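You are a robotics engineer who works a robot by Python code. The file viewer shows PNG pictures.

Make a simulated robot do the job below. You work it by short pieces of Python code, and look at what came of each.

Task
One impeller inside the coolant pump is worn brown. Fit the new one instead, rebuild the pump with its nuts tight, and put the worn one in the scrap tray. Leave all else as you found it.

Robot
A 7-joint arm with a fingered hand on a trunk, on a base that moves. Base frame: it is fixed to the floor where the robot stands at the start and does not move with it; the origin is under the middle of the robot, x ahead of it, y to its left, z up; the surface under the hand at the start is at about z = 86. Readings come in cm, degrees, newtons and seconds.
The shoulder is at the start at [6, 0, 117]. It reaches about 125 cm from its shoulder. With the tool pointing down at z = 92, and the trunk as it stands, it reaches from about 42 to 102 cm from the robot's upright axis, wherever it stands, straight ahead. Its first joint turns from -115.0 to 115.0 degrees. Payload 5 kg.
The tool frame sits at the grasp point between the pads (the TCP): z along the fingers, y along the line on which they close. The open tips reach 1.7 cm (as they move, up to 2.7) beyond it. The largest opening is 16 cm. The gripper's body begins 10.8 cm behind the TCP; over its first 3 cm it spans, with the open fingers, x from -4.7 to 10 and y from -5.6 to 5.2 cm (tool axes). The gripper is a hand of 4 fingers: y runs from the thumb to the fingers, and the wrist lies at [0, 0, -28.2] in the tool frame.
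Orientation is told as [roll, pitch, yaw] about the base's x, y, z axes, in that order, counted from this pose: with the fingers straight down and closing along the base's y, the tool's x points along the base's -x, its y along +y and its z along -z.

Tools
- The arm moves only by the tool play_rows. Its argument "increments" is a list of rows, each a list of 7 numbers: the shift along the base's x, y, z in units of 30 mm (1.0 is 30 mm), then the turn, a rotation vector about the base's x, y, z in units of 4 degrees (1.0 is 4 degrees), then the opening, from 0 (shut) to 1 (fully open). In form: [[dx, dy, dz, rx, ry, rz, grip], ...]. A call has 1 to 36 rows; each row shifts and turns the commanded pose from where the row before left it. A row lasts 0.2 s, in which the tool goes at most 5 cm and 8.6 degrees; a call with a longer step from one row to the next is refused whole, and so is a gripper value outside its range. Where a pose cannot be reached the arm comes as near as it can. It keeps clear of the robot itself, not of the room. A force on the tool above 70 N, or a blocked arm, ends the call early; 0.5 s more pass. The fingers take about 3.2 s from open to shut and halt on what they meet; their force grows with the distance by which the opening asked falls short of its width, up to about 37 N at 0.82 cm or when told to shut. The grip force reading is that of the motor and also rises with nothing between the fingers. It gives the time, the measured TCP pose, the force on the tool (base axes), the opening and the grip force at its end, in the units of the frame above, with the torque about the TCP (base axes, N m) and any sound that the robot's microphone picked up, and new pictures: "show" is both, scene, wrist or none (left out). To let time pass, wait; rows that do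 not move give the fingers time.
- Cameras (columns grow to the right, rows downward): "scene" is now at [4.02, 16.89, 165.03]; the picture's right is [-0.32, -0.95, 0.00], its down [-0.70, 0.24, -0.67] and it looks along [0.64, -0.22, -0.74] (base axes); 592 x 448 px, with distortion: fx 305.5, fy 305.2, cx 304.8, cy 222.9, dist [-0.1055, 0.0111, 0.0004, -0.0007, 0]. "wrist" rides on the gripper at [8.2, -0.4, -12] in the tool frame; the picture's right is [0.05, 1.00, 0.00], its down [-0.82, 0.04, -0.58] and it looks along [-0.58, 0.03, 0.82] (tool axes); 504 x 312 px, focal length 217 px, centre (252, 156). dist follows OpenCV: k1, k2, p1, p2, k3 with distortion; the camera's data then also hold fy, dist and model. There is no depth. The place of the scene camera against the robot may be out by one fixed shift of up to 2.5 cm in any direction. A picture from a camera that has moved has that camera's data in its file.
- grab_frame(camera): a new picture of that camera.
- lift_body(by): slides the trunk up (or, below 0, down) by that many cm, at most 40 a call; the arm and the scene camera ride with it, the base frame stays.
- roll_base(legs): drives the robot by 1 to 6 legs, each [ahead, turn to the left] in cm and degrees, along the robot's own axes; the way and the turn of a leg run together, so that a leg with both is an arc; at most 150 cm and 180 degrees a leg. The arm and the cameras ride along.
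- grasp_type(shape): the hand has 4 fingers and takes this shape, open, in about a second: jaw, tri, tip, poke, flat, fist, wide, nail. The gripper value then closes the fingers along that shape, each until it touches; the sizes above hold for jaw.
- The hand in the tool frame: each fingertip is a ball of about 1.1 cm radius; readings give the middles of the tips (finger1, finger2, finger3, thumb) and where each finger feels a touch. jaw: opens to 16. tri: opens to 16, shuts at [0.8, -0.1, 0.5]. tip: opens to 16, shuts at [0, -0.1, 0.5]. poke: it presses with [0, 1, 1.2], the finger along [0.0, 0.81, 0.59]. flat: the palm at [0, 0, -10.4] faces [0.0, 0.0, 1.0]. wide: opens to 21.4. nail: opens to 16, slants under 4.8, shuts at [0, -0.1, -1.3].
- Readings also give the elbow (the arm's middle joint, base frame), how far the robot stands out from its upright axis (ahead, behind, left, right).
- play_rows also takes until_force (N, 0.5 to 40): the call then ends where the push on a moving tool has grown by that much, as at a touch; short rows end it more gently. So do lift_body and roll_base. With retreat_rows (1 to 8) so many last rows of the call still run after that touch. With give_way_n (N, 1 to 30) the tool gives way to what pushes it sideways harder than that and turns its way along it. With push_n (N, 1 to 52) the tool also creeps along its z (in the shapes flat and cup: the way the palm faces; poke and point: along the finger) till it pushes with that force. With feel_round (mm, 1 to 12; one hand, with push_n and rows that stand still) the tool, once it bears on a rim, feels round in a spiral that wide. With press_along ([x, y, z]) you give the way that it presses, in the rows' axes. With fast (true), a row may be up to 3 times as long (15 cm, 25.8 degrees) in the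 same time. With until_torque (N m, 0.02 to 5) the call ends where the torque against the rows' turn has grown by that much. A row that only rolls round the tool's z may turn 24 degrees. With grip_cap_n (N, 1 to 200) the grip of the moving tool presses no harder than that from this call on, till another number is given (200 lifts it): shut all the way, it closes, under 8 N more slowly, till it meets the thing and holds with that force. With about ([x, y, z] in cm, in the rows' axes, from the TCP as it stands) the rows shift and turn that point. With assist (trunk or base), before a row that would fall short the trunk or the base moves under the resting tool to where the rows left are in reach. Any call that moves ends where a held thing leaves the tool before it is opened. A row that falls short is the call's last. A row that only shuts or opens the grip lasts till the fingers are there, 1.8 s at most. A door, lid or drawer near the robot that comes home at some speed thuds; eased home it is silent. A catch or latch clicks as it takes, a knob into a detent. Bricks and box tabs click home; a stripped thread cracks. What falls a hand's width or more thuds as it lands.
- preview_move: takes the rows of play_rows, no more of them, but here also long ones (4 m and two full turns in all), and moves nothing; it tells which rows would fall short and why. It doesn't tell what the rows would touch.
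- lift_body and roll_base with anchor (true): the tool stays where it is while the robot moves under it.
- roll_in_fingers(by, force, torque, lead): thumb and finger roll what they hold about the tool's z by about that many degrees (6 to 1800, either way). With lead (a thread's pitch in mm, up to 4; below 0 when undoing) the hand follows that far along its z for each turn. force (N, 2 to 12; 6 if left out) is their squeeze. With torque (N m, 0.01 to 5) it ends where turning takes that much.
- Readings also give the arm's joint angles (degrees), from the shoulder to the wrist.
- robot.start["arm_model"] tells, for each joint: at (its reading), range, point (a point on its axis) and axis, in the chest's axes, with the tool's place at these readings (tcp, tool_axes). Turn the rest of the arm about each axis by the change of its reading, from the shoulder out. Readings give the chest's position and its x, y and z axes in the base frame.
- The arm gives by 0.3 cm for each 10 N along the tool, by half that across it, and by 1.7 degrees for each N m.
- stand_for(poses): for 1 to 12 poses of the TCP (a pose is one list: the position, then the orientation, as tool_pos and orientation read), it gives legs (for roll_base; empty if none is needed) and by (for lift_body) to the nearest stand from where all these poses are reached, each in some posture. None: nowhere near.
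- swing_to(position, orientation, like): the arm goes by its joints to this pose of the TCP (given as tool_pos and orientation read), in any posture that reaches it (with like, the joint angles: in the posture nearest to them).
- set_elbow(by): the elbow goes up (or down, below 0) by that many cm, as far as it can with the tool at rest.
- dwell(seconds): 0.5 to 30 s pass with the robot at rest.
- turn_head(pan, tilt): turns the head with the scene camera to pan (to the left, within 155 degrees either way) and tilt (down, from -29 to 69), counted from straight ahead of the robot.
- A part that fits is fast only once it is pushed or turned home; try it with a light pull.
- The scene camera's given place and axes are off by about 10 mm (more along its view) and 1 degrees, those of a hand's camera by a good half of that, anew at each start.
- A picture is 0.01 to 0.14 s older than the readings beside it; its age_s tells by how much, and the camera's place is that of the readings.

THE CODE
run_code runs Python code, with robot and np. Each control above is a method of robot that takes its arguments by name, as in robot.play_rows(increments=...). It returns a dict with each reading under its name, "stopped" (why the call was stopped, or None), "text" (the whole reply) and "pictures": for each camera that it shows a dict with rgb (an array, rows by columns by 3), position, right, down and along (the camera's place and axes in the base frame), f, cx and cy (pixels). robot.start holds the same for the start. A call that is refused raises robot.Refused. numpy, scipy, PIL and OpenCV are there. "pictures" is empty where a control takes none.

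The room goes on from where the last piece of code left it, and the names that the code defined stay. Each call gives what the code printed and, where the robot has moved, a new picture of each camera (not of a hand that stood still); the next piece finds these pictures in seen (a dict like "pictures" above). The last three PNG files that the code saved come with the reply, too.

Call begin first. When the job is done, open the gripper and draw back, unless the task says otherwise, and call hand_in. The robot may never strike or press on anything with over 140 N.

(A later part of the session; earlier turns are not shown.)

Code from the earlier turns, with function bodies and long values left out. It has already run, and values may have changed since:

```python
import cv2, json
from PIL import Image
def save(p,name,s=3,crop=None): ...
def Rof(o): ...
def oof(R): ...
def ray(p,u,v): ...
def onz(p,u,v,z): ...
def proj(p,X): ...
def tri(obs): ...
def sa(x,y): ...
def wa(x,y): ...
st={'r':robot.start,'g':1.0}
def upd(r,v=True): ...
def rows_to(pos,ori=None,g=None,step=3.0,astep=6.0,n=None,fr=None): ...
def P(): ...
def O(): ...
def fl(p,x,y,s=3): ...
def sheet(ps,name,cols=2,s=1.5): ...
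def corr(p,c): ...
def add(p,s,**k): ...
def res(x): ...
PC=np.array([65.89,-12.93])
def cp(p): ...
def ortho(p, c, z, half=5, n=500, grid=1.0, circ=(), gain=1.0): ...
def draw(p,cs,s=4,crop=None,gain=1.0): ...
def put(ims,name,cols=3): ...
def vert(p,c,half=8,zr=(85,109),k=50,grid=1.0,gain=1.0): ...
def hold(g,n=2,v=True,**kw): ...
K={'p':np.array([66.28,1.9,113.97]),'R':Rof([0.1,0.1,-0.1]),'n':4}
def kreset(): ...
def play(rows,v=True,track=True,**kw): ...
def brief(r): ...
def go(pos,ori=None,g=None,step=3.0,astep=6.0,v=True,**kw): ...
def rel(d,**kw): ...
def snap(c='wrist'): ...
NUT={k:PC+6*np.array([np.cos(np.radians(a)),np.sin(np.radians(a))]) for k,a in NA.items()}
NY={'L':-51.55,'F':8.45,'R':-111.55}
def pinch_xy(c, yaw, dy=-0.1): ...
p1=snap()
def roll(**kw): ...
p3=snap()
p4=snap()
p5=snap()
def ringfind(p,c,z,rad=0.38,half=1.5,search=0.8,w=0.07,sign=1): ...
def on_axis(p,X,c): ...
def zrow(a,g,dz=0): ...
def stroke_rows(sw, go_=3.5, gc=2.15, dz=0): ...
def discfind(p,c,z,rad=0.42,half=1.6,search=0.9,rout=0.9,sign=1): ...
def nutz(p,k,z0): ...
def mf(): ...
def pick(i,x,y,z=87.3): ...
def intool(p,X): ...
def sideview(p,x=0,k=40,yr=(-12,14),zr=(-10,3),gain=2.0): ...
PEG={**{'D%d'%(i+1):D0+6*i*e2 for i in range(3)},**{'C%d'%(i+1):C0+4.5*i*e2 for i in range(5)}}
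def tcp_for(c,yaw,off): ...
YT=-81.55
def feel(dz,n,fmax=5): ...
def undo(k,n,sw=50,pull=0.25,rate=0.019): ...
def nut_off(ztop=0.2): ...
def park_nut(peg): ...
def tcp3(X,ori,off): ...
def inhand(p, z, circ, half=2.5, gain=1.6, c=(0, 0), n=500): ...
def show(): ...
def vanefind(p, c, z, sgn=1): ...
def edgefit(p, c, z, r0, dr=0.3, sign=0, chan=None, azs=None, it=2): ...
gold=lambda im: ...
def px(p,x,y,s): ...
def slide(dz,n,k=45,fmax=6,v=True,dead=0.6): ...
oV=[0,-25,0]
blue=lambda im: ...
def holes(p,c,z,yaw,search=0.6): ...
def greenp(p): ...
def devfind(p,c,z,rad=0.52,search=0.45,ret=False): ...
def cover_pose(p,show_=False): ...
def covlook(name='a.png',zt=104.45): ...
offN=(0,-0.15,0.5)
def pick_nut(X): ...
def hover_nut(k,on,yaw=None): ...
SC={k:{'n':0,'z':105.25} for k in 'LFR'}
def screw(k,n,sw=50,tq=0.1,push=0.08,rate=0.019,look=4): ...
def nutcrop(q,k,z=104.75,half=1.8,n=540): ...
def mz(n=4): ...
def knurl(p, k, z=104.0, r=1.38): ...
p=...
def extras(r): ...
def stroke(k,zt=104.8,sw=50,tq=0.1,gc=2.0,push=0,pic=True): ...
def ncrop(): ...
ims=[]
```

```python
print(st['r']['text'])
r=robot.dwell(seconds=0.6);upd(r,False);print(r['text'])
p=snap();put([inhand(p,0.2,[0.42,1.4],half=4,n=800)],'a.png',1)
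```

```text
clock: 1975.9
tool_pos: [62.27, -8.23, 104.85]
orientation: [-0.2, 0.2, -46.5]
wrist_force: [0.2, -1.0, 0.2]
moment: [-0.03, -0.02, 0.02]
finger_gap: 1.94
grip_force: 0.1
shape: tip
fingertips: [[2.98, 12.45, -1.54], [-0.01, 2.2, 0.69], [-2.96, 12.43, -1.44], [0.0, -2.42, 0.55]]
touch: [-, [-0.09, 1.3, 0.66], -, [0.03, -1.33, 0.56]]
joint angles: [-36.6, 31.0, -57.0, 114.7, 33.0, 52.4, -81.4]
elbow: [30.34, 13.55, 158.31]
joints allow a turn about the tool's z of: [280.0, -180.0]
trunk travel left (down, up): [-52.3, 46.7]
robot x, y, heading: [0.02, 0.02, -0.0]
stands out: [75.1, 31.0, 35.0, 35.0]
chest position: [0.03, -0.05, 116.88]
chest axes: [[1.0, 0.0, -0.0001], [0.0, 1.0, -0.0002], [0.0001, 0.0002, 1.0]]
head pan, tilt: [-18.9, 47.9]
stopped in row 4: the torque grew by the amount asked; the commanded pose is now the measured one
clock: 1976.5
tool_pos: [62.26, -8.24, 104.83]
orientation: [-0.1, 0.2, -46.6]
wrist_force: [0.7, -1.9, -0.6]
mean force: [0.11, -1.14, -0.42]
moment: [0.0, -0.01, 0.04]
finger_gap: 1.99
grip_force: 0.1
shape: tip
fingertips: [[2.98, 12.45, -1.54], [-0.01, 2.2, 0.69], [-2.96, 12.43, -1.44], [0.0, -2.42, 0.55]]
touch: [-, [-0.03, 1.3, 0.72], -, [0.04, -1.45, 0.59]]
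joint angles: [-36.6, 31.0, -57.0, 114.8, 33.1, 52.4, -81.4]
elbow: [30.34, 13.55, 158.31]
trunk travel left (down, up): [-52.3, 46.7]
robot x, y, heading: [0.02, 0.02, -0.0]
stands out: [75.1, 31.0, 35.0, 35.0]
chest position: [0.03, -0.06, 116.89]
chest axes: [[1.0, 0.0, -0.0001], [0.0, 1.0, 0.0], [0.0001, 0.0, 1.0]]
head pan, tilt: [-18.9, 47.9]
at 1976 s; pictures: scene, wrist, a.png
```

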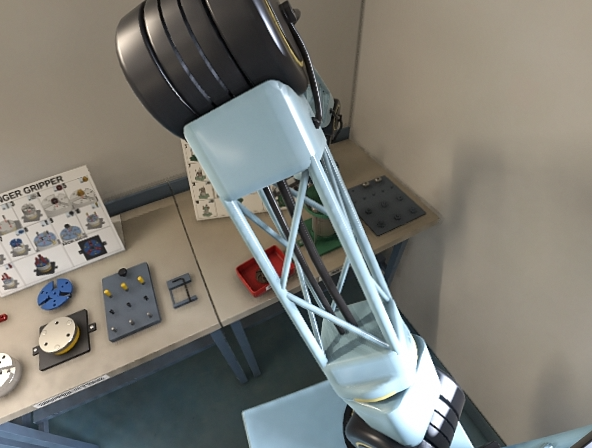

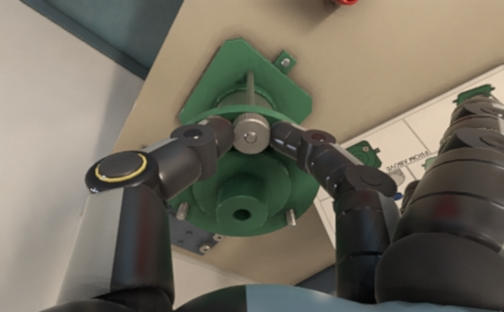

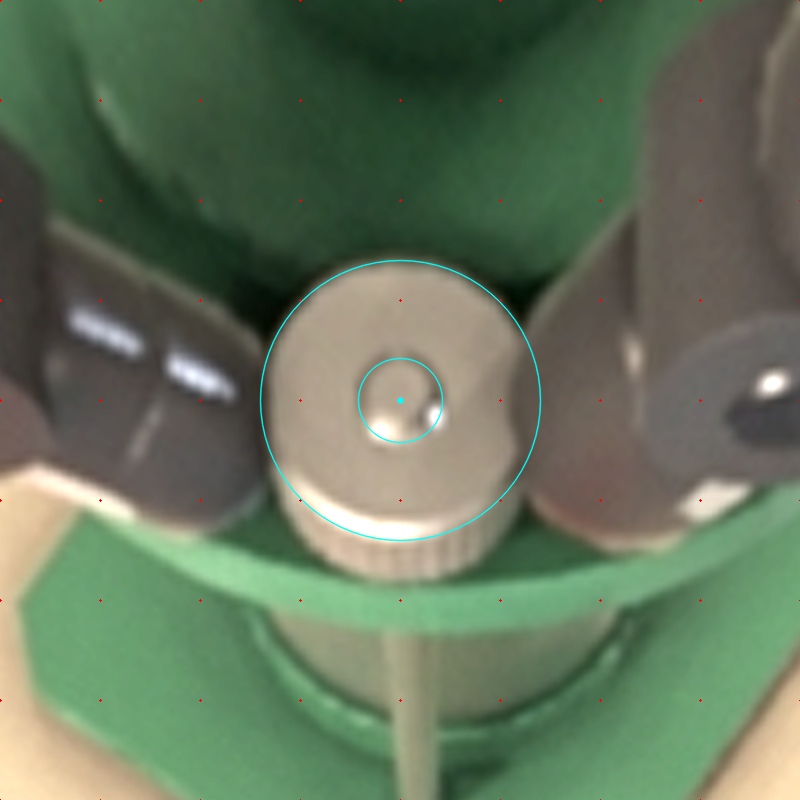

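```python
def knprof(p,k):
    zt=104.62
    X=discfind(p,NUT[k],zt,rad=1.25,rout=1.6,half=2.6,search=0.6,sign=-1)[0]
    e=edgefit(greenp(p),X,zt,1.38,dr=0.25,azs=list(np.arange(-50,51,5)+oof(p['R'])[2]))
    q=cp(p);yaw=oof(p['R'])[2]
    # centre from the far rim with a known radius
    c=e[0][:2]+(e[1]-1.38)*np.array([np.cos(np.radians(yaw)),np.sin(np.radians(yaw))])
    az=np.arange(-40,40.1,0.5);A=np.radians(yaw+180+az);im=p['rgb'].astype(np.float32).mean(2);pr=0
    for z in np.arange(zt-1.0,zt-0.45,0.1):
        uv=proj(q,np.stack([c[0]+1.38*np.cos(A),c[1]+1.38*np.sin(A),np.full(len(A),z)],1)).astype(np.float32)
        pr=pr+cv2.remap(im,uv[None,:,0],uv[None,:,1],cv2.INTER_CUBIC)[0]
    pr=pr-cv2.GaussianBlur(pr[None],(0,0),12)[0];w=np.hanning(len(az))
    return az,pr*w
def knph(p,k,N=None):
    az,pr=knprof(p,k)
    Ns=np.arange(18,60);amp=[abs((pr*np.exp(-1j*np.radians(az*n))).sum()) for n in Ns]
    n=Ns[int(np.argmax(amp))] if N is None else N
    z=(pr*np.exp(-1j*np.radians(az*n))).sum()
    return n,round(-np.degrees(np.angle(z))/n,1),round(abs(z))
k='L'
hold(3.5/16,2,v=False)
go([62.18,-8.32,104.8],NY[k]+20,astep=4,v=False,track=False)
hold(1.6/16,3);p=snap();print(knph(p,k),mz(3));fr=[p]
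for i in range(6):
    r=play([zrow(-3,st['g'])]+[zrow(0,st['g'])]*2,v=False,track=False,until_torque=0.2)
    p=snap();fr.append(p)
    print(O(),knph(p,k),'Mz',r['moment'][2],mz(2),mf(),r['finger_gap'],r['grip_force'],r['touch'],r['stopped'],extras(r))
    if r['stopped']: break
put([cv2.resize(p['rgb'][105:165,215:285],None,fx=6,fy=6,interpolation=cv2.INTER_CUBIC) for p in fr],'a.png',4)
```

```text
pos [62.14, -8.43, 104.69] K [ 62.18  -8.32 104.8 ] ori [0.0, -0.2, -31.9] F [-1.1, -2.7, 0.6] M [0.06, 0.01, -0.02] gap 2.31 gf 33.5 stop None t 1980.5
    {'mean force': [-0.19, -0.49, 0.18], 'touch': [None, [0.02, 1.41, 0.57], None, [0.05, -1.41, 0.29]]}
(np.int64(30), np.float64(4.2), 102) -0.05
[  0.1  -0.2 -34.5] (np.int64(18), np.float64(-0.4), 524) Mz 0.01 -0.025 [-0.95 -1.24  0.11] 2.32 33.0 [None, [0.04, 1.39, 0.6], None, [-0.07, -1.36, 0.27]] None {}
[  0.2  -0.1 -37.4] (np.int64(18), np.float64(0.6), 458) Mz 0.06 0.02 [-1.18 -0.73  0.42] 2.31 32.8 [None, [0.14, 1.36, 0.66], None, [-0.05, -1.38, 0.27]] None {}
[  0.3  -0.1 -40.4] (np.int64(18), np.float64(0.7), 467) Mz 0.02 0.02 [-1.62 -0.62 -3.05] 2.32 33.2 [None, [0.12, 1.41, 0.56], None, [-0.15, -1.38, 0.26]] None {}
[  0.3   0.  -43.4] (np.int64(18), np.float64(-0.3), 389) Mz 0.02 0.02 [-1.66  0.03 -3.09] 2.31 32.1 [None, [0.03, 1.44, 0.55], None, [-0.05, -1.41, 0.39]] None {}
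[  0.3   0.  -46.5] (np.int64(18), np.float64(0.8), 650) Mz 0.01 0.01 [-1.78 -0.54 -1.12] 2.27 30.9 [None, [0.15, 1.34, 0.62], None, [-0.14, -1.34, 0.3]] None {}
[  0.4   0.1 -49.7] (np.int64(18), np.float64(0.4), 625) Mz 0.02 0.03 [-1.52 -0.68 -1.35] 2.27 31.2 [None, [0.14, 1.4, 0.54], None, [-0.16, -1.43, 0.36]] None {}
at 1994 s; pictures: scene, wrist, a.png
```

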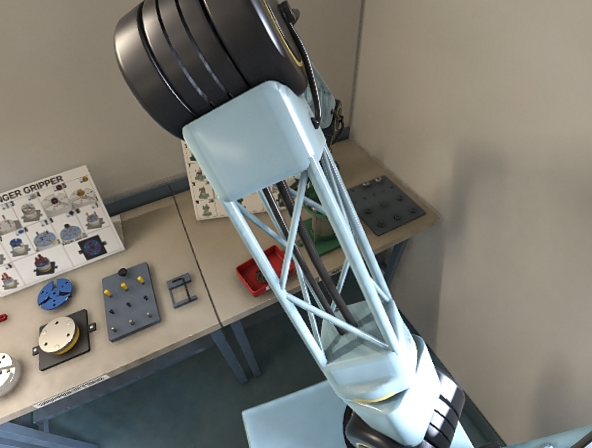

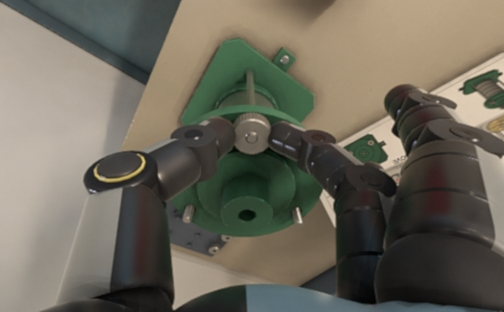

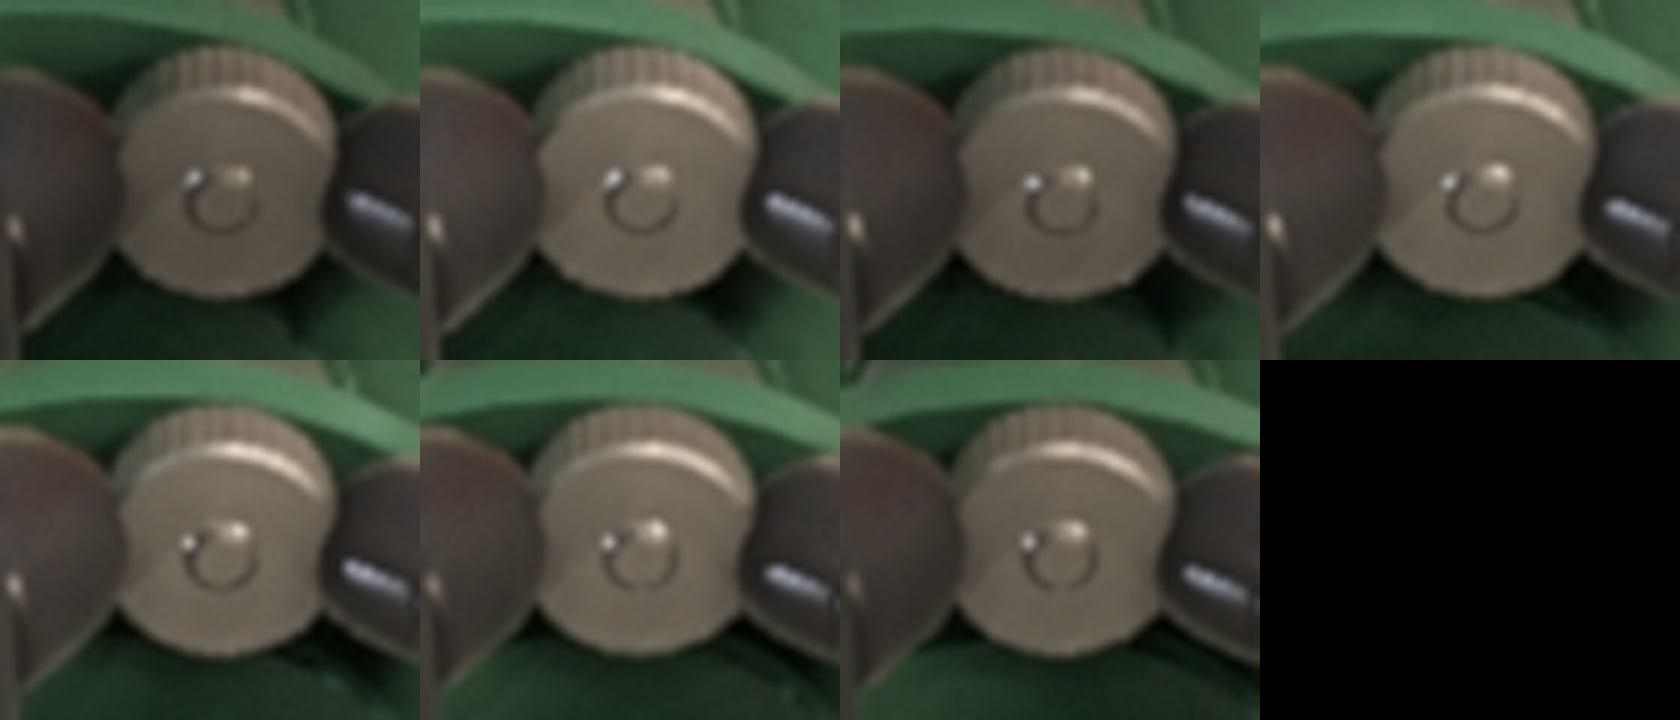

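```python
def band(p,cx=0.0,cy=0.0):
    q=cp(p);az=np.arange(-50,50.1,0.25);A=np.radians(az)
    im=p['rgb'].astype(np.float32).mean(2);rows=[]
    for z in np.arange(0.3,1.6,0.02):
        X=p['t']+(p['R']@np.stack([cx+1.38*np.cos(A),cy+1.38*np.sin(A),np.full(len(A),z)])).T
        uv=proj(q,X).astype(np.float32);rows.append(cv2.remap(im,uv[None,:,0],uv[None,:,1],cv2.INTER_CUBIC)[0])
    B=np.array(rows);H=B-cv2.GaussianBlur(B,(0,0),20,sigmaY=0.01)
    pr=H[20:45].mean(0)*np.hanning(len(az));z=(pr*np.exp(-1j*A*30)).sum()
    return np.clip(128+H*10,0,255).astype(np.uint8),round(-np.degrees(np.angle(z))/30,1),round(abs(z))
out=[band(p) for p in fr];print([o[1:] for o in out])
Image.fromarray(cv2.resize(np.vstack([o[0] for o in out]),None,fx=2,fy=2)).save('a.png')
```

```text
[(np.float64(5.0), 171), (np.float64(1.5), 130), (np.float64(-0.2), 62), (np.float64(0.5), 143), (np.float64(-0.6), 106), (np.float64(-1.0), 52), (np.float64(-1.0), 82)]
at 1994 s; pictures: a.png
```

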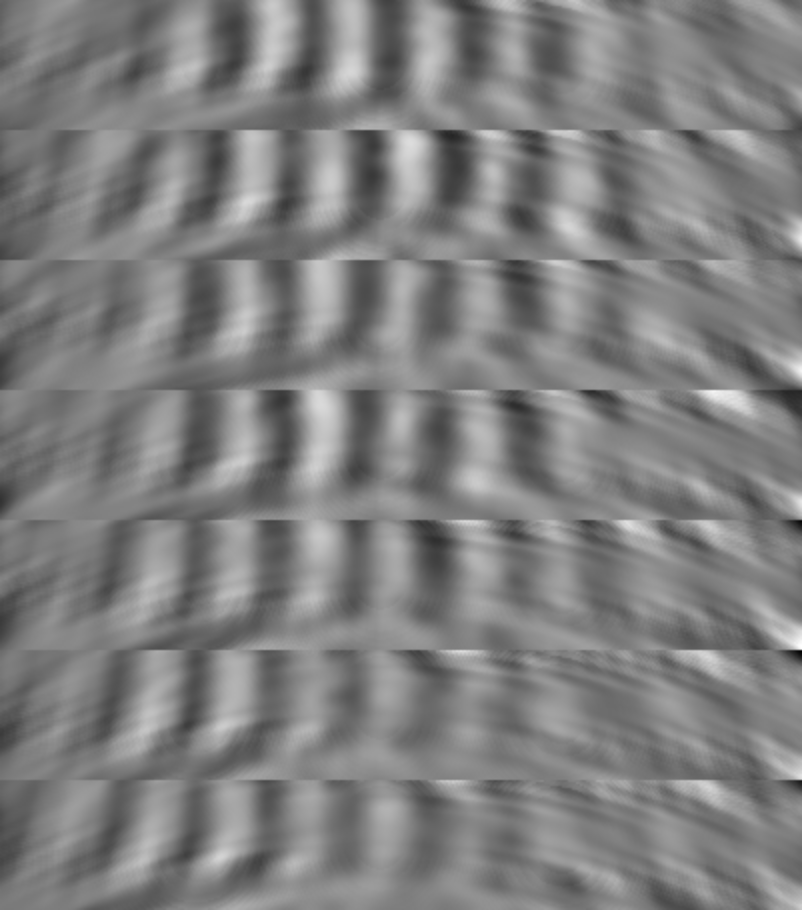

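```python
hold(3.8/16,2,v=False);kreset()
rel([0,0,3],step=0.8,until_force=4,v=False)
rel([0,0,6],step=1.5,v=False)
go([56,-12.9,114],oV,g=10/16,step=2,astep=4,v=False)
print(robot.preview_move(increments=rows_to([53,-12.9,102],oV,None,3,6,fr=(K['p'],oof(K['R'])))) ['text'][:200])
go([53,-12.9,102],oV,step=1.5,until_force=5)
p=snap();pT1=p
put([vert(p,PC,9,(90,108),k=50,gain=1.4)],'a.png',1)
```

```text
every row is in reach
fingertips at the last pose, as now bent (base frame): [[49.6, -0.4, 102.1], [53.2, -6.8, 101.5], [55.1, -0.4, 104.6], [53.1, -19.1, 101.7]]
pos [52.97, -12.77, 102.13] K [ 52.99 -12.87 102.03] ori [-0.4, -24.9, 0.2] F [-0.2, -0.2, -0.7] M [0.0, 0.02, 0.01] gap 9.69 gf 0.0 stop None t 2008.1
at 2008 s; pictures: scene, wrist, a.png
```

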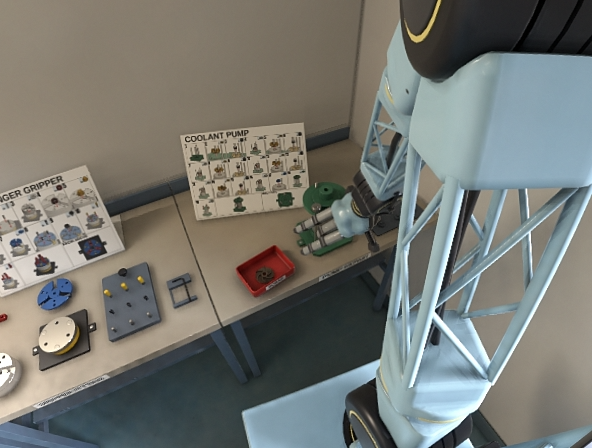

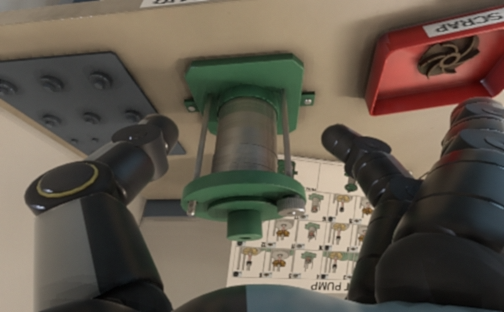

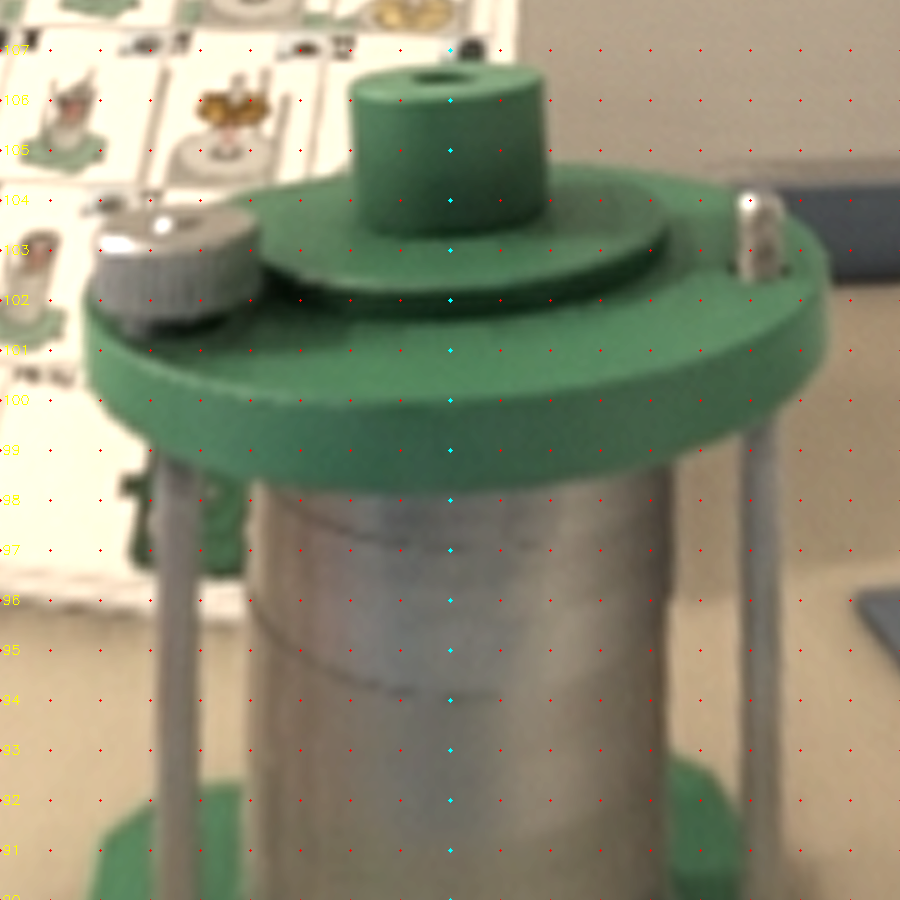

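```python
def stroke(k,zt=104.85,sw=50,tq=0.1,gc=1.9,push=0,sgn=-1,v=True,n=6):
    s=SC[k];go_=3.5/16;gc=gc/16
    d=np.r_[s.get('c',NUT[k]),zt]-K['p']
    back=(NY[k]-sgn*sw/2-oof(K['R'])[2])/3
    rows=[zrow(0,go_),[*(d/3),0,0,0,go_]]+[zrow(back,go_)]*3+[zrow(0,go_),zrow(0,gc),zrow(0,gc,-push)]
    r=play([list(map(float,q)) for q in rows],v=False,track=False);e1=extras(r)
    if r['stopped']: brief(r);return 'stop'
    y0=O()[2];m0=r['moment'][2]
    kw={'until_torque':tq} if tq else {}
    r=play([zrow(sgn*sw/n,gc)]*n+[zrow(0,gc)]*2,v=False,track=False,**kw);s['n']-=sgn
    if v or r['stopped'] or e1 or extras(r): print(k,s['n'],'turned',round(O()[2]-y0,1),'F',mf(),'Mz',m0,r['moment'][2],'gap',r['finger_gap'],r['grip_force'],'tcp',r['tool_pos'],r['stopped'],e1,extras(r))
    return r['stopped']
def to_nut(k,z=107.5):
    if np.linalg.norm(K['p'][:2]-NUT[k])>1 and K['p'][2]<111: go([*K['p'][:2],112],step=1.5,v=False)
    go([*SC[k].get('c',NUT[k]),112],NY[k],g=3.5/16,step=2,astep=4,v=False);hold(3.5/16,2,v=False)
    go([*SC[k].get('c',NUT[k]),z],NY[k],step=1.0,until_force=4,v=False)
    go([*SC[k].get('c',NUT[k]),105.3],NY[k],step=0.5,until_force=3,v=False)
go([56,-12.9,114],oV,step=2,v=False)
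to_nut('L');show()
SC['L']['n']=38
ims=[]
for i in range(10):
    s_=stroke('L',sgn=1,tq=None)
    if i in (0,3,6,9): ims.append(ncrop())
    if s_: break
put(ims,'a.png',4)
```

```text
z 105.22 K 105.29 F [-0.4 -0.1 -0.4] gap 3.57 gf 0.1 [0.02, 2.74, 0.62] [-0.02, -3.01, 0.44] T None 
L 37 turned 50.2 F [-0.68 -0.18 -0.07] Mz 0.0 -0.05 gap 2.32 18.6 tcp [62.05, -8.24, 104.89] None {} {}
L 36 turned 50.0 F [-0.95  1.03  0.14] Mz 0.03 0.02 gap 2.5 26.5 tcp [62.03, -8.24, 104.85] None {} {}
L 35 turned 49.7 F [ 0.92 -1.09 -0.18] Mz -0.04 0.0 gap 2.2 14.7 tcp [62.06, -8.24, 104.85] None {} {}
L 34 turned 50.0 F [-3.81  1.94  0.89] Mz -0.03 -0.04 gap 2.5 29.2 tcp [61.99, -8.19, 104.97] None {} {}
L 33 turned 50.5 F [-1.28  3.36  0.02] Mz 0.01 -0.01 gap 2.49 26.6 tcp [62.13, -8.25, 104.82] None {} {}
L 32 turned 49.9 F [-0.59 -0.02  0.33] Mz -0.06 -0.01 gap 2.53 27.9 tcp [62.16, -8.37, 104.85] None {} {}
L 31 turned 50.1 F [-0.43 -0.41 -0.11] Mz -0.05 -0.03 gap 2.47 24.2 tcp [62.11, -8.31, 104.8] None {} {}
L 30 turned 50.4 F [-2.82  0.1  -0.31] Mz 0.01 -0.02 gap 2.41 22.6 tcp [62.11, -8.29, 104.79] None {} {}
L 29 turned 50.2 F [-1.09 -0.07  0.1 ] Mz -0.01 0.03 gap 2.38 21.7 tcp [62.12, -8.32, 104.81] None {} {}
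L 28 turned 50.0 F [-1.27 -0.28 -0.09] Mz 0.0 -0.05 gap 2.53 29.4 tcp [62.04, -8.32, 104.81] None {} {}
at 2075 s; pictures: scene, wrist, a.png
```

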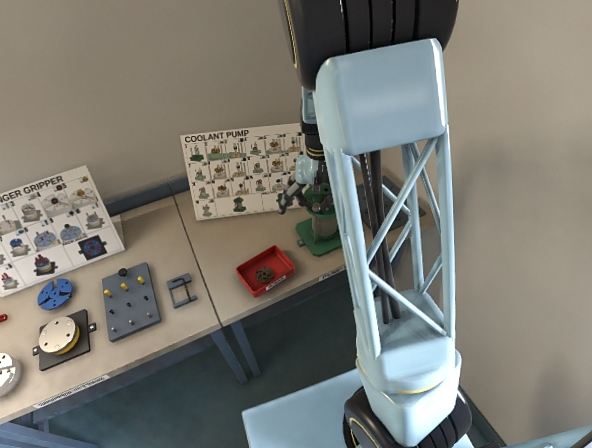

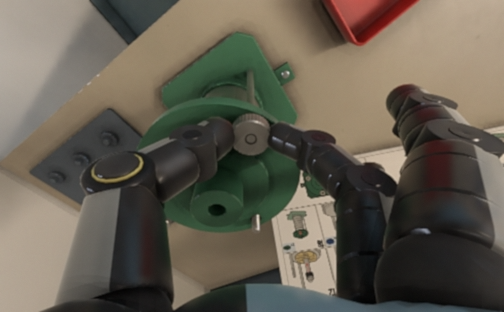

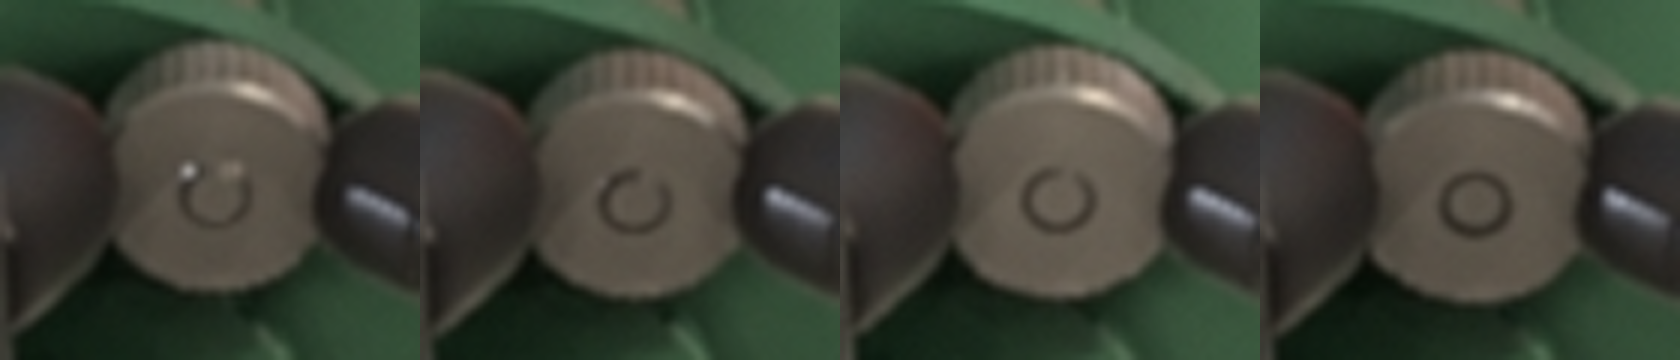

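```python
def leave():
    hold(3.8/16,2,v=False)
    rel([0,0,3],step=0.8,until_force=4,v=False)
    go([*K['p'][:2],113],step=1.5,v=False)
def sideview(name='a.png'):
    go([56,-12.9,114],oV,g=10/16,step=2,astep=4,v=False)
    go([53,-12.9,102],oV,step=1.5,until_force=5,v=False)
    p=snap();put([vert(p,PC,9,(90,108),k=50,gain=1.4)],name,1)
    go([56,-12.9,114],oV,step=2,v=False)
    return p
leave();pT2=sideview()
```

```text
at 2090 s; pictures: scene, wrist, a.png
```

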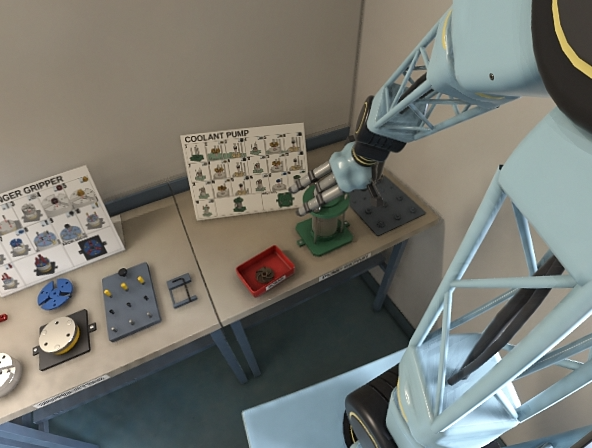

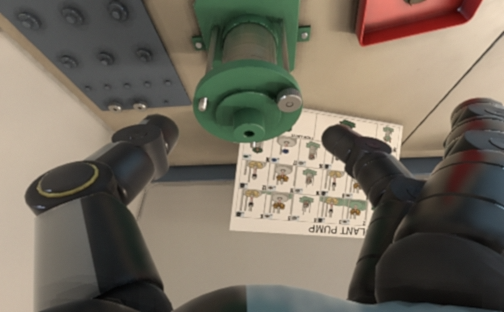

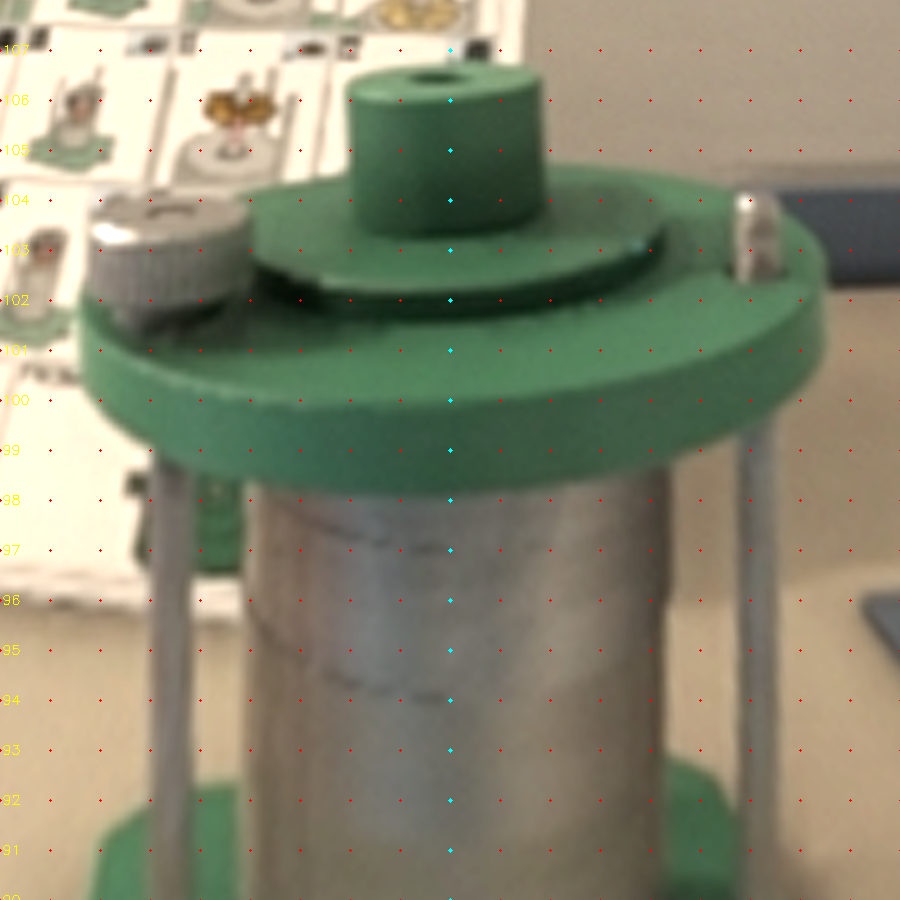

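```python
def fl(az,r=6.0): return PC+r*np.array([np.cos(np.radians(az)),np.sin(np.radians(az))])
def touch_at(az,yaw,fmax=2.0,z0=105.6,r=6.0):
    X=fl(az,r)
    go([*K['p'][:2],max(K['p'][2],111)],step=1.5,v=False)
    go([*X,111],yaw,g=0.6/16,step=2,astep=4,v=False);hold(0.6/16,3,v=False)
    go([*X,z0],yaw,step=0.7,until_force=3,v=False)
    feel(-0.1,14,fmax=fmax)
touch_at(308.45,-51.55,fmax=12)
```

```text
105.49 [69.7, -17.63, 105.54] [-0.08  0.41 -0.24] gap 0.51 0.1 None 
105.39 [69.69, -17.68, 105.39] [-0.06  0.26  0.12] gap 0.51 0.0 None 
105.29 [69.7, -17.69, 105.26] [0.16 0.02 0.4 ] gap 0.51 0.0 None 
105.19 [69.82, -17.67, 105.3] [-0.04 -0.02  0.47] gap 0.51 0.2 [None, None, None, [-0.77, -1.85, 1.82]] 
105.09 [69.83, -17.67, 105.25] [-0.28 -0.03  1.72] gap 0.56 0.1 [None, None, None, [-0.81, -1.79, 1.9]] 
104.99 [69.57, -17.62, 105.07] [ 0.57 -0.91  2.55] gap 0.59 0.1 [None, None, None, [-0.79, -1.74, 1.88]] 
104.89 [69.67, -17.52, 105.0] [ 0.37 -0.23  2.98] gap 0.55 0.1 [None, None, None, [-0.79, -1.73, 1.93]] 
104.79 [69.79, -17.66, 104.87] [ 0.68 -0.14  2.85] gap 0.48 0.1 [None, None, None, [0.02, -1.82, 1.9]] 
104.69 [69.78, -17.67, 104.83] [-0.07 -0.35  3.04] gap 0.59 0.1 [None, None, None, [0.15, -1.79, 1.94]] 
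104.59 [69.72, -17.75, 104.86] [-0.05 -0.4   5.01] gap 0.59 0.0 [None, None, None, [0.25, -1.83, 1.95]] 
104.49 [69.68, -17.72, 104.81] [ 0.19 -2.13  7.24] gap 0.66 0.2 [None, [0.31, 1.25, 1.89], None, [0.28, -1.67, 1.92]] 
104.39 [69.7, -17.56, 104.82] [-0.47 -0.21 10.18] gap 0.65 0.1 [None, [0.35, 1.08, 1.75], None, [0.32, -1.73, 1.94]] 
104.29 [69.67, -17.58, 104.82] [-0.82 -0.15 12.93] gap 0.64 0.1 [None, None, None, [0.33, -1.67, 1.94]]
at 2109 s; pictures: scene, wrist
```

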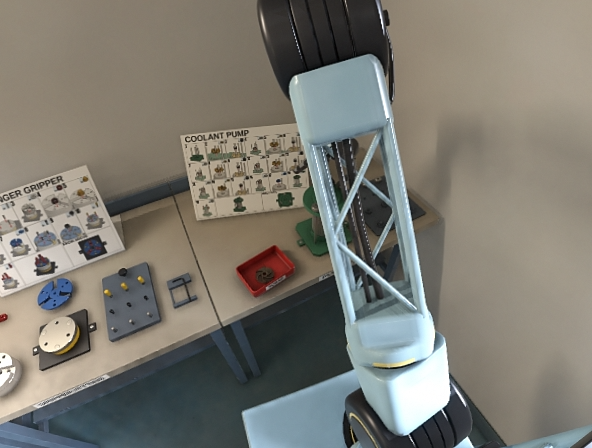

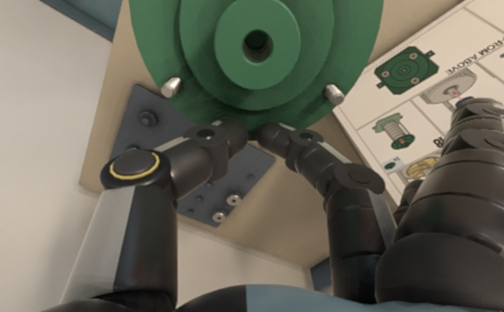

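```python
rel([0,0,1.3],step=0.3,v=False)
def touch_z(fmax=2.0,n=16):
    out=[]
    for i in range(n):
        r=play([zrow(0,st['g'],-0.1)]+[zrow(0,st['g'])]*3,v=False,track=False)
        if mf()[2]>0.7: out.append((r['tool_pos'][2],mf()[2]))
        if mf()[2]>fmax: break
    print(out);rel([0,0,1.5],step=0.4,v=False)
touch_z(4)
for az,yaw in ((188.45,8.45),(68.45,-111.55)):
    X=fl(az)
    go([*K['p'][:2],111],step=1.5,v=False)
    go([*X,111],yaw,step=2,astep=4,v=False)
    go([*X,105.6],yaw,step=0.7,until_force=3,v=False);print(az,end=' ')
    touch_z(4)
go([*K['p'][:2],113],step=1.5,v=False)
pT3=sideview()
```

```text
[(104.69, np.float64(1.22)), (104.87, np.float64(2.43)), (104.87, np.float64(7.28))]
188.45 [(104.77, np.float64(1.61)), (104.81, np.float64(3.2)), (104.79, np.float64(5.35))]
68.45 [(104.83, np.float64(1.98)), (104.73, np.float64(1.02)), (104.72, np.float64(5.01))]
at 2175 s; pictures: scene, wrist, a.png
```

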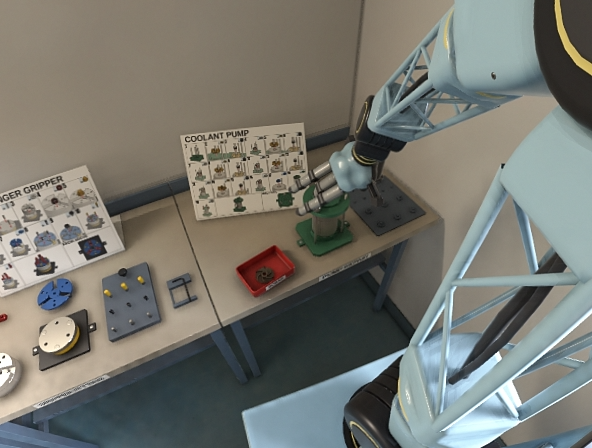

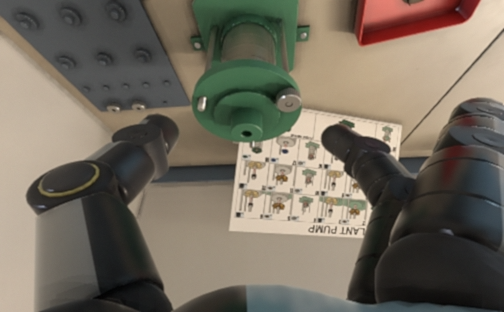

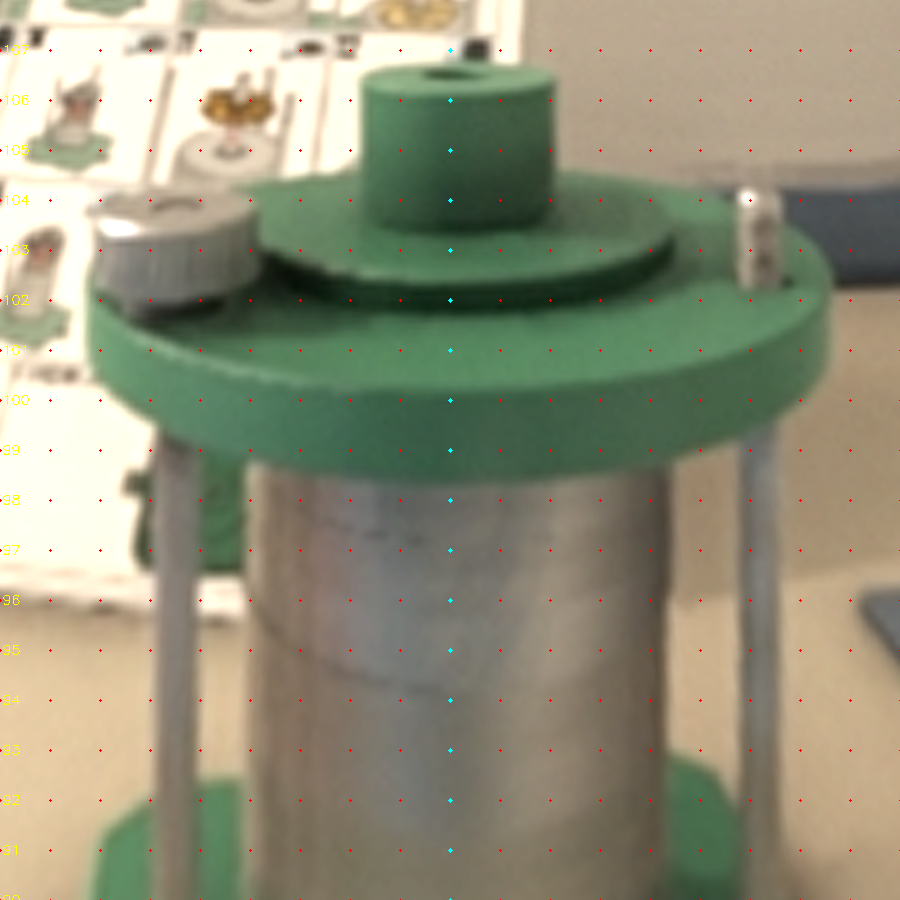

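```python
def fetch(peg):
    D=PEG[peg]
    go([*K['p'][:2],114],step=2,v=False)
    go(tcp3([*D,113],[0,0,YT],offN),YT,g=4.2/16,step=2.5,astep=4,v=False);hold(4.2/16,3,v=False)
    go(tcp3([*D,91.5],[0,0,YT],offN),YT,step=1.5,until_force=4,v=False);hold(4.2/16,2,v=False)
    p=snap();X=discfind(p,D,88.45,search=0.6,rout=0.8);print(peg,D,X)
    return pick_nut((X[0][:2]*2+D)/3)
go([66,-20,115],-30,step=2.5,astep=4,v=False)
on=fetch('D2')
on=hover_nut('F',on)
```

```text
D2 [ 82.76 -37.63] (array([ 82.79, -37.76,  88.45]), np.float32(69.95404))
  z 88.61 K 88.64 F [ 0.2  -0.09  0.38] gap 3.76 gf 0.0 [-0.07, 2.93, 0.71] [0.02, -3.19, 0.42] T None 
in tool [ 0.07 -0.13  0.18]
  z 88.37 K 88.64 F [ 0.03 -0.04  0.02] gap 2.4 gf 18.1 [0.0, 2.08, 0.58] [0.02, -2.42, 0.29] T [None, [-0.04, 1.28, 0.55], None, [0.0, -1.44, 0.39]] 
  z 89.54 K 89.45 F [-0.2  0.4 -0.8] gap 2.39 gf 18.3 [0.0, 2.08, 0.58] [0.02, -2.42, 0.29] T [None, [0.04, 1.31, 0.49], None, [0.0, -1.47, 0.44]] 
  z 92.31 K 92.44 F [ 0.14 -0.16 -0.25] gap 2.39 gf 17.9 [0.0, 2.08, 0.58] [0.02, -2.42, 0.29] T [None, [-0.01, 1.32, 0.51], None, [-0.01, -1.38, 0.41]] 
held [-0.05  0.02  0.2 ]
  z 108.44 K 108.62 F [-0.22 -0.16 -0.47] gap 2.39 gf 18.1 [0.0, 2.08, 0.58] [-0.03, -2.35, 0.32] T [None, [0.03, 1.3, 0.45], None, [0.08, -1.4, 0.44]] 
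held [-0.06  0.04  0.2 ] rod in tool [-0.06  0.12  4.07]
at 2210 s; pictures: scene, wrist, a.png
```

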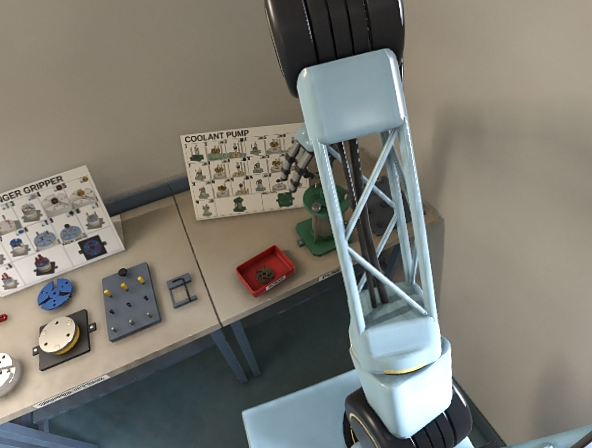

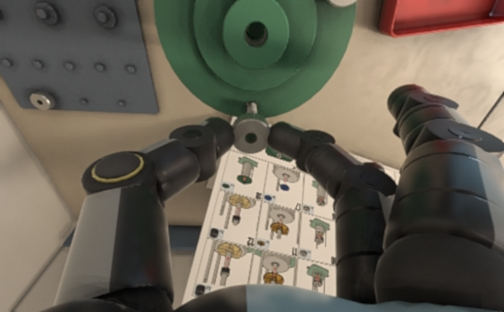

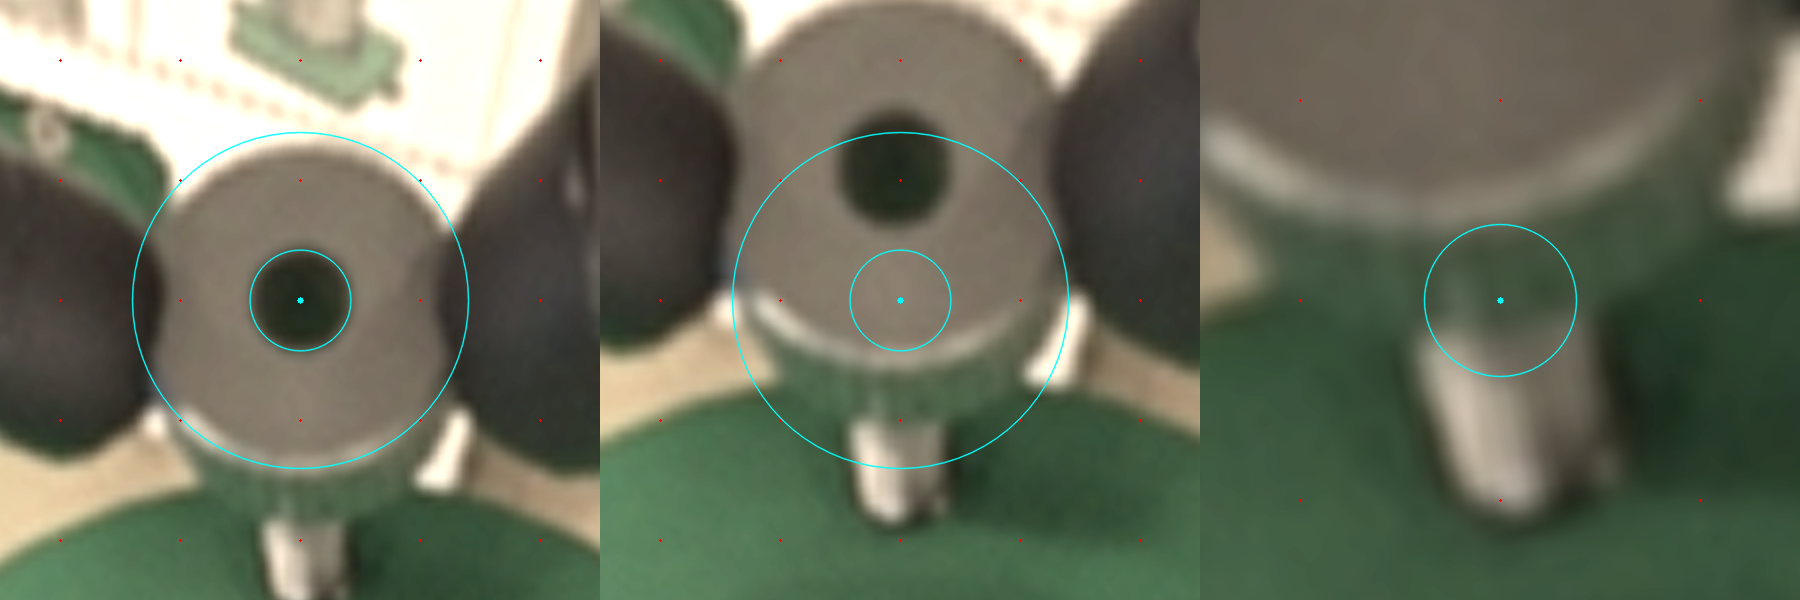

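```python
def seat_nut(k,on,dy=0.0,dx=0.0):
    o=[0,0,NY[k]]
    go(tcp3([*NUT[k],104.75],o,(on[0]-dx,on[1]-dy,2.05)),NY[k],step=0.5,until_force=3,v=False);hold(st['g'],2,v=False);show()
    for i in range(16):
        slide(-0.12,1,fmax=5)
        if mf()[2]>2.0: break
    print(nut_off(-0.2),O())
seat_nut('F',on,dy=0.04)
if P()[2]<105.7:
    for i in range(3):
        r=play([zrow(-25/3,st['g'])]+[zrow(0,st['g'])]*3,v=False,track=False);print(O(),mf(),r['moment'],r['tool_pos'],extras(r))
```

```text
z 106.65 K 106.78 F [-0.31  0.1  -0.33] gap 2.39 gf 18.2 [0.0, 2.08, 0.58] [-0.03, -2.35, 0.32] T [None, [0.0, 1.3, 0.51], None, [0.06, -1.42, 0.42]] 
[ 71.76 -12.06 106.66] 106.66 [ 0.11 -0.11 -0.41] 2.39 18.3 [None, [0.03, 1.27, 0.55], None, [0.03, -1.36, 0.43]] 
[ 71.76 -12.06 106.54] 106.57 [ 0.07 -0.26 -0.33] 2.39 18.0 [None, [0.02, 1.33, 0.57], None, [0.02, -1.42, 0.37]] 
[ 71.76 -12.06 106.42] 106.4 [ 0.26  0.05 -0.54] 2.39 18.1 [None, [-0.02, 1.34, 0.48], None, [-0.07, -1.4, 0.39]] 
[ 71.76 -12.06 106.3 ] 106.39 [-0.05  0.13 -0.38] 2.39 18.1 [None, [-0.09, 1.3, 0.47], None, [-0.05, -1.38, 0.34]] 
[ 71.76 -12.06 106.18] 106.18 [-0.24  0.16 -1.04] 2.39 18.2 [None, [0.04, 1.34, 0.48], None, [-0.05, -1.38, 0.34]] 
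[ 71.76 -12.06 106.06] 106.19 [ 0.23  0.2  -0.72] 2.39 17.9 [None, [-0.07, 1.25, 0.45], None, [-0.05, -1.43, 0.52]] 
[ 71.76 -12.06 105.94] 106.04 [ 0.21  0.3  -0.63] 2.39 18.2 [None, [-0.05, 1.35, 0.46], None, [0.01, -1.39, 0.47]] 
[ 71.76 -12.06 105.82] 105.77 [-0.06  0.1  -0.74] 2.39 18.6 [None, [-0.02, 1.3, 0.54], None, [-0.04, -1.39, 0.37]] 
[ 71.76 -12.06 105.7 ] 105.6 [ 0.1   0.18 -0.65] 2.39 18.4 [None, [0.0, 1.26, 0.42], None, [0.01, -1.37, 0.33]] 
[ 71.76 -12.06 105.58] 105.57 [ 0.04  0.   -0.45] 2.39 17.6 [None, [0.0, 1.3, 0.43], None, [-0.08, -1.38, 0.42]] 
[ 71.76 -12.06 105.46] 105.58 [-0.23  0.29 -0.65] 2.39 17.8 [None, [0.03, 1.35, 0.43], None, [-0.02, -1.42, 0.42]] 
[ 71.76 -12.06 105.34] 105.43 [-0.18  0.23 -0.57] 2.39 18.0 [None, [0.05, 1.3, 0.49], None, [-0.05, -1.38, 0.42]] 
[ 71.76 -12.06 105.22] 105.2 [0.88 2.28 1.25] 2.43 18.4 [None, [-0.01, 1.32, 0.56], None, [0.01, -1.46, 0.34]] 
[ 71.78 -12.01 105.1 ] 105.19 [0.51 1.44 2.67] 2.41 18.5 [None, [0.04, 1.39, 0.53], None, [0.06, -1.37, 0.34]] 
[-0.1   0.04  0.2 ] [ 0.2 -0.3  8.7]
[ 0.2 -0.2  0.2] [0.06 0.89 3.07] [0.07, 0.03, 0.06] [71.97, -12.0, 105.18] {}
[-0.2 -0.2 -8.1] [ 2.28 -0.15  2.47] [0.08, -0.04, 0.01] [71.95, -12.0, 105.18] {}
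[  0.1  -0.2 -16.5] [ 3.09 -0.27  3.43] [0.09, -0.05, 0.03] [71.95, -12.0, 105.17] {}
at 2227 s; pictures: scene, wrist
```

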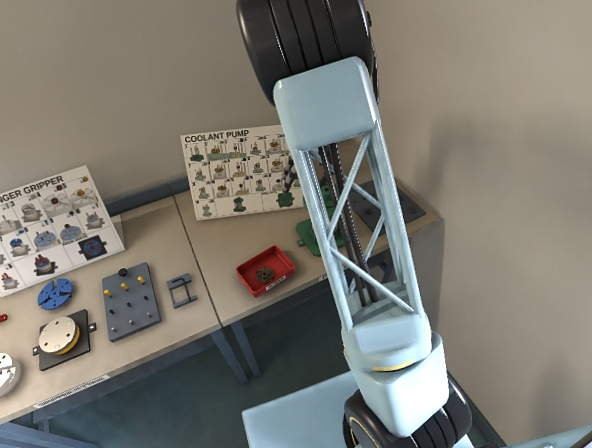

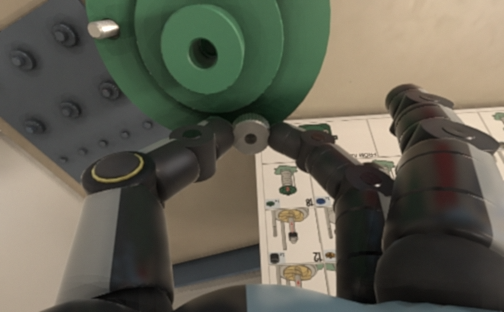

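```python
SC['F']['c']=np.array([71.85,-12.02]);SC['F']['n']=0
def start_thread(k):
    for i in range(5):
        if stroke(k,zt=105.2,push=0.1,tq=0.15): return False
    rel([0,0,0.3],v=False,track=False);hold(st['g'],3,v=False);show();f=mf()[2]
    rel([0,0,-0.25],v=False,track=False)
    return f<-2.5
ok=start_thread('F');print(ok)
ims=[]
if ok:
    while SC['F']['n']<22:
        n=SC['F']['n']
        if stroke('F',zt=max(104.85,105.15-0.019*n),tq=0.15,v=(n%4==3)): break
        if n in (12,17,21): ims.append(ncrop())
    put(ims,'a.png',3)
```

```text
F 1 turned -49.9 F [ 1.07 -1.18  0.96] Mz 0.05 0.0 gap 2.5 14.1 tcp [71.95, -11.98, 105.25] None {} {}
F 2 turned -50.0 F [ 0.63 -1.1   0.39] Mz -0.03 0.03 gap 2.59 30.3 tcp [71.89, -12.02, 105.11] None {} {}
F 3 turned -50.3 F [ 2.28 -1.38  0.49] Mz 0.0 0.04 gap 2.51 26.3 tcp [71.87, -12.11, 105.18] None {} {}
F 4 turned -50.4 F [ 2.27 -1.15  1.18] Mz -0.01 0.0 gap 2.34 18.5 tcp [71.98, -12.07, 105.05] None {} {}
F 5 turned -49.9 F [-1.11 -1.03  0.24] Mz -0.01 0.06 gap 2.42 24.3 tcp [71.9, -12.12, 104.91] None {} {}
  z 104.98 K 105.4 F [-1.14 -2.69 -5.36] gap 2.43 gf 23.0 [0.04, 2.09, 0.5] [0.01, -2.26, 0.39] T [None, [0.08, 1.31, 0.47], None, [-0.09, -1.37, 0.36]] 
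True
F 8 turned -49.8 F [-0.5  -1.08  0.12] Mz -0.02 0.05 gap 2.35 19.7 tcp [71.83, -12.05, 104.87] None {} {}
F 12 turned -49.8 F [-0.68 -0.19 -0.34] Mz -0.02 0.01 gap 2.35 20.4 tcp [71.9, -11.97, 105.02] None {} {}
F 16 turned -50.2 F [ 3.73 -1.3  -0.15] Mz 0.02 0.0 gap 2.37 22.1 tcp [72.03, -12.08, 105.0] None {} {}
F 20 turned -49.9 F [-0.35 -2.04  0.34] Mz -0.01 0.03 gap 2.29 16.7 tcp [71.93, -12.03, 104.81] None {} {}
at 2356 s; pictures: scene, wrist, a.png
```

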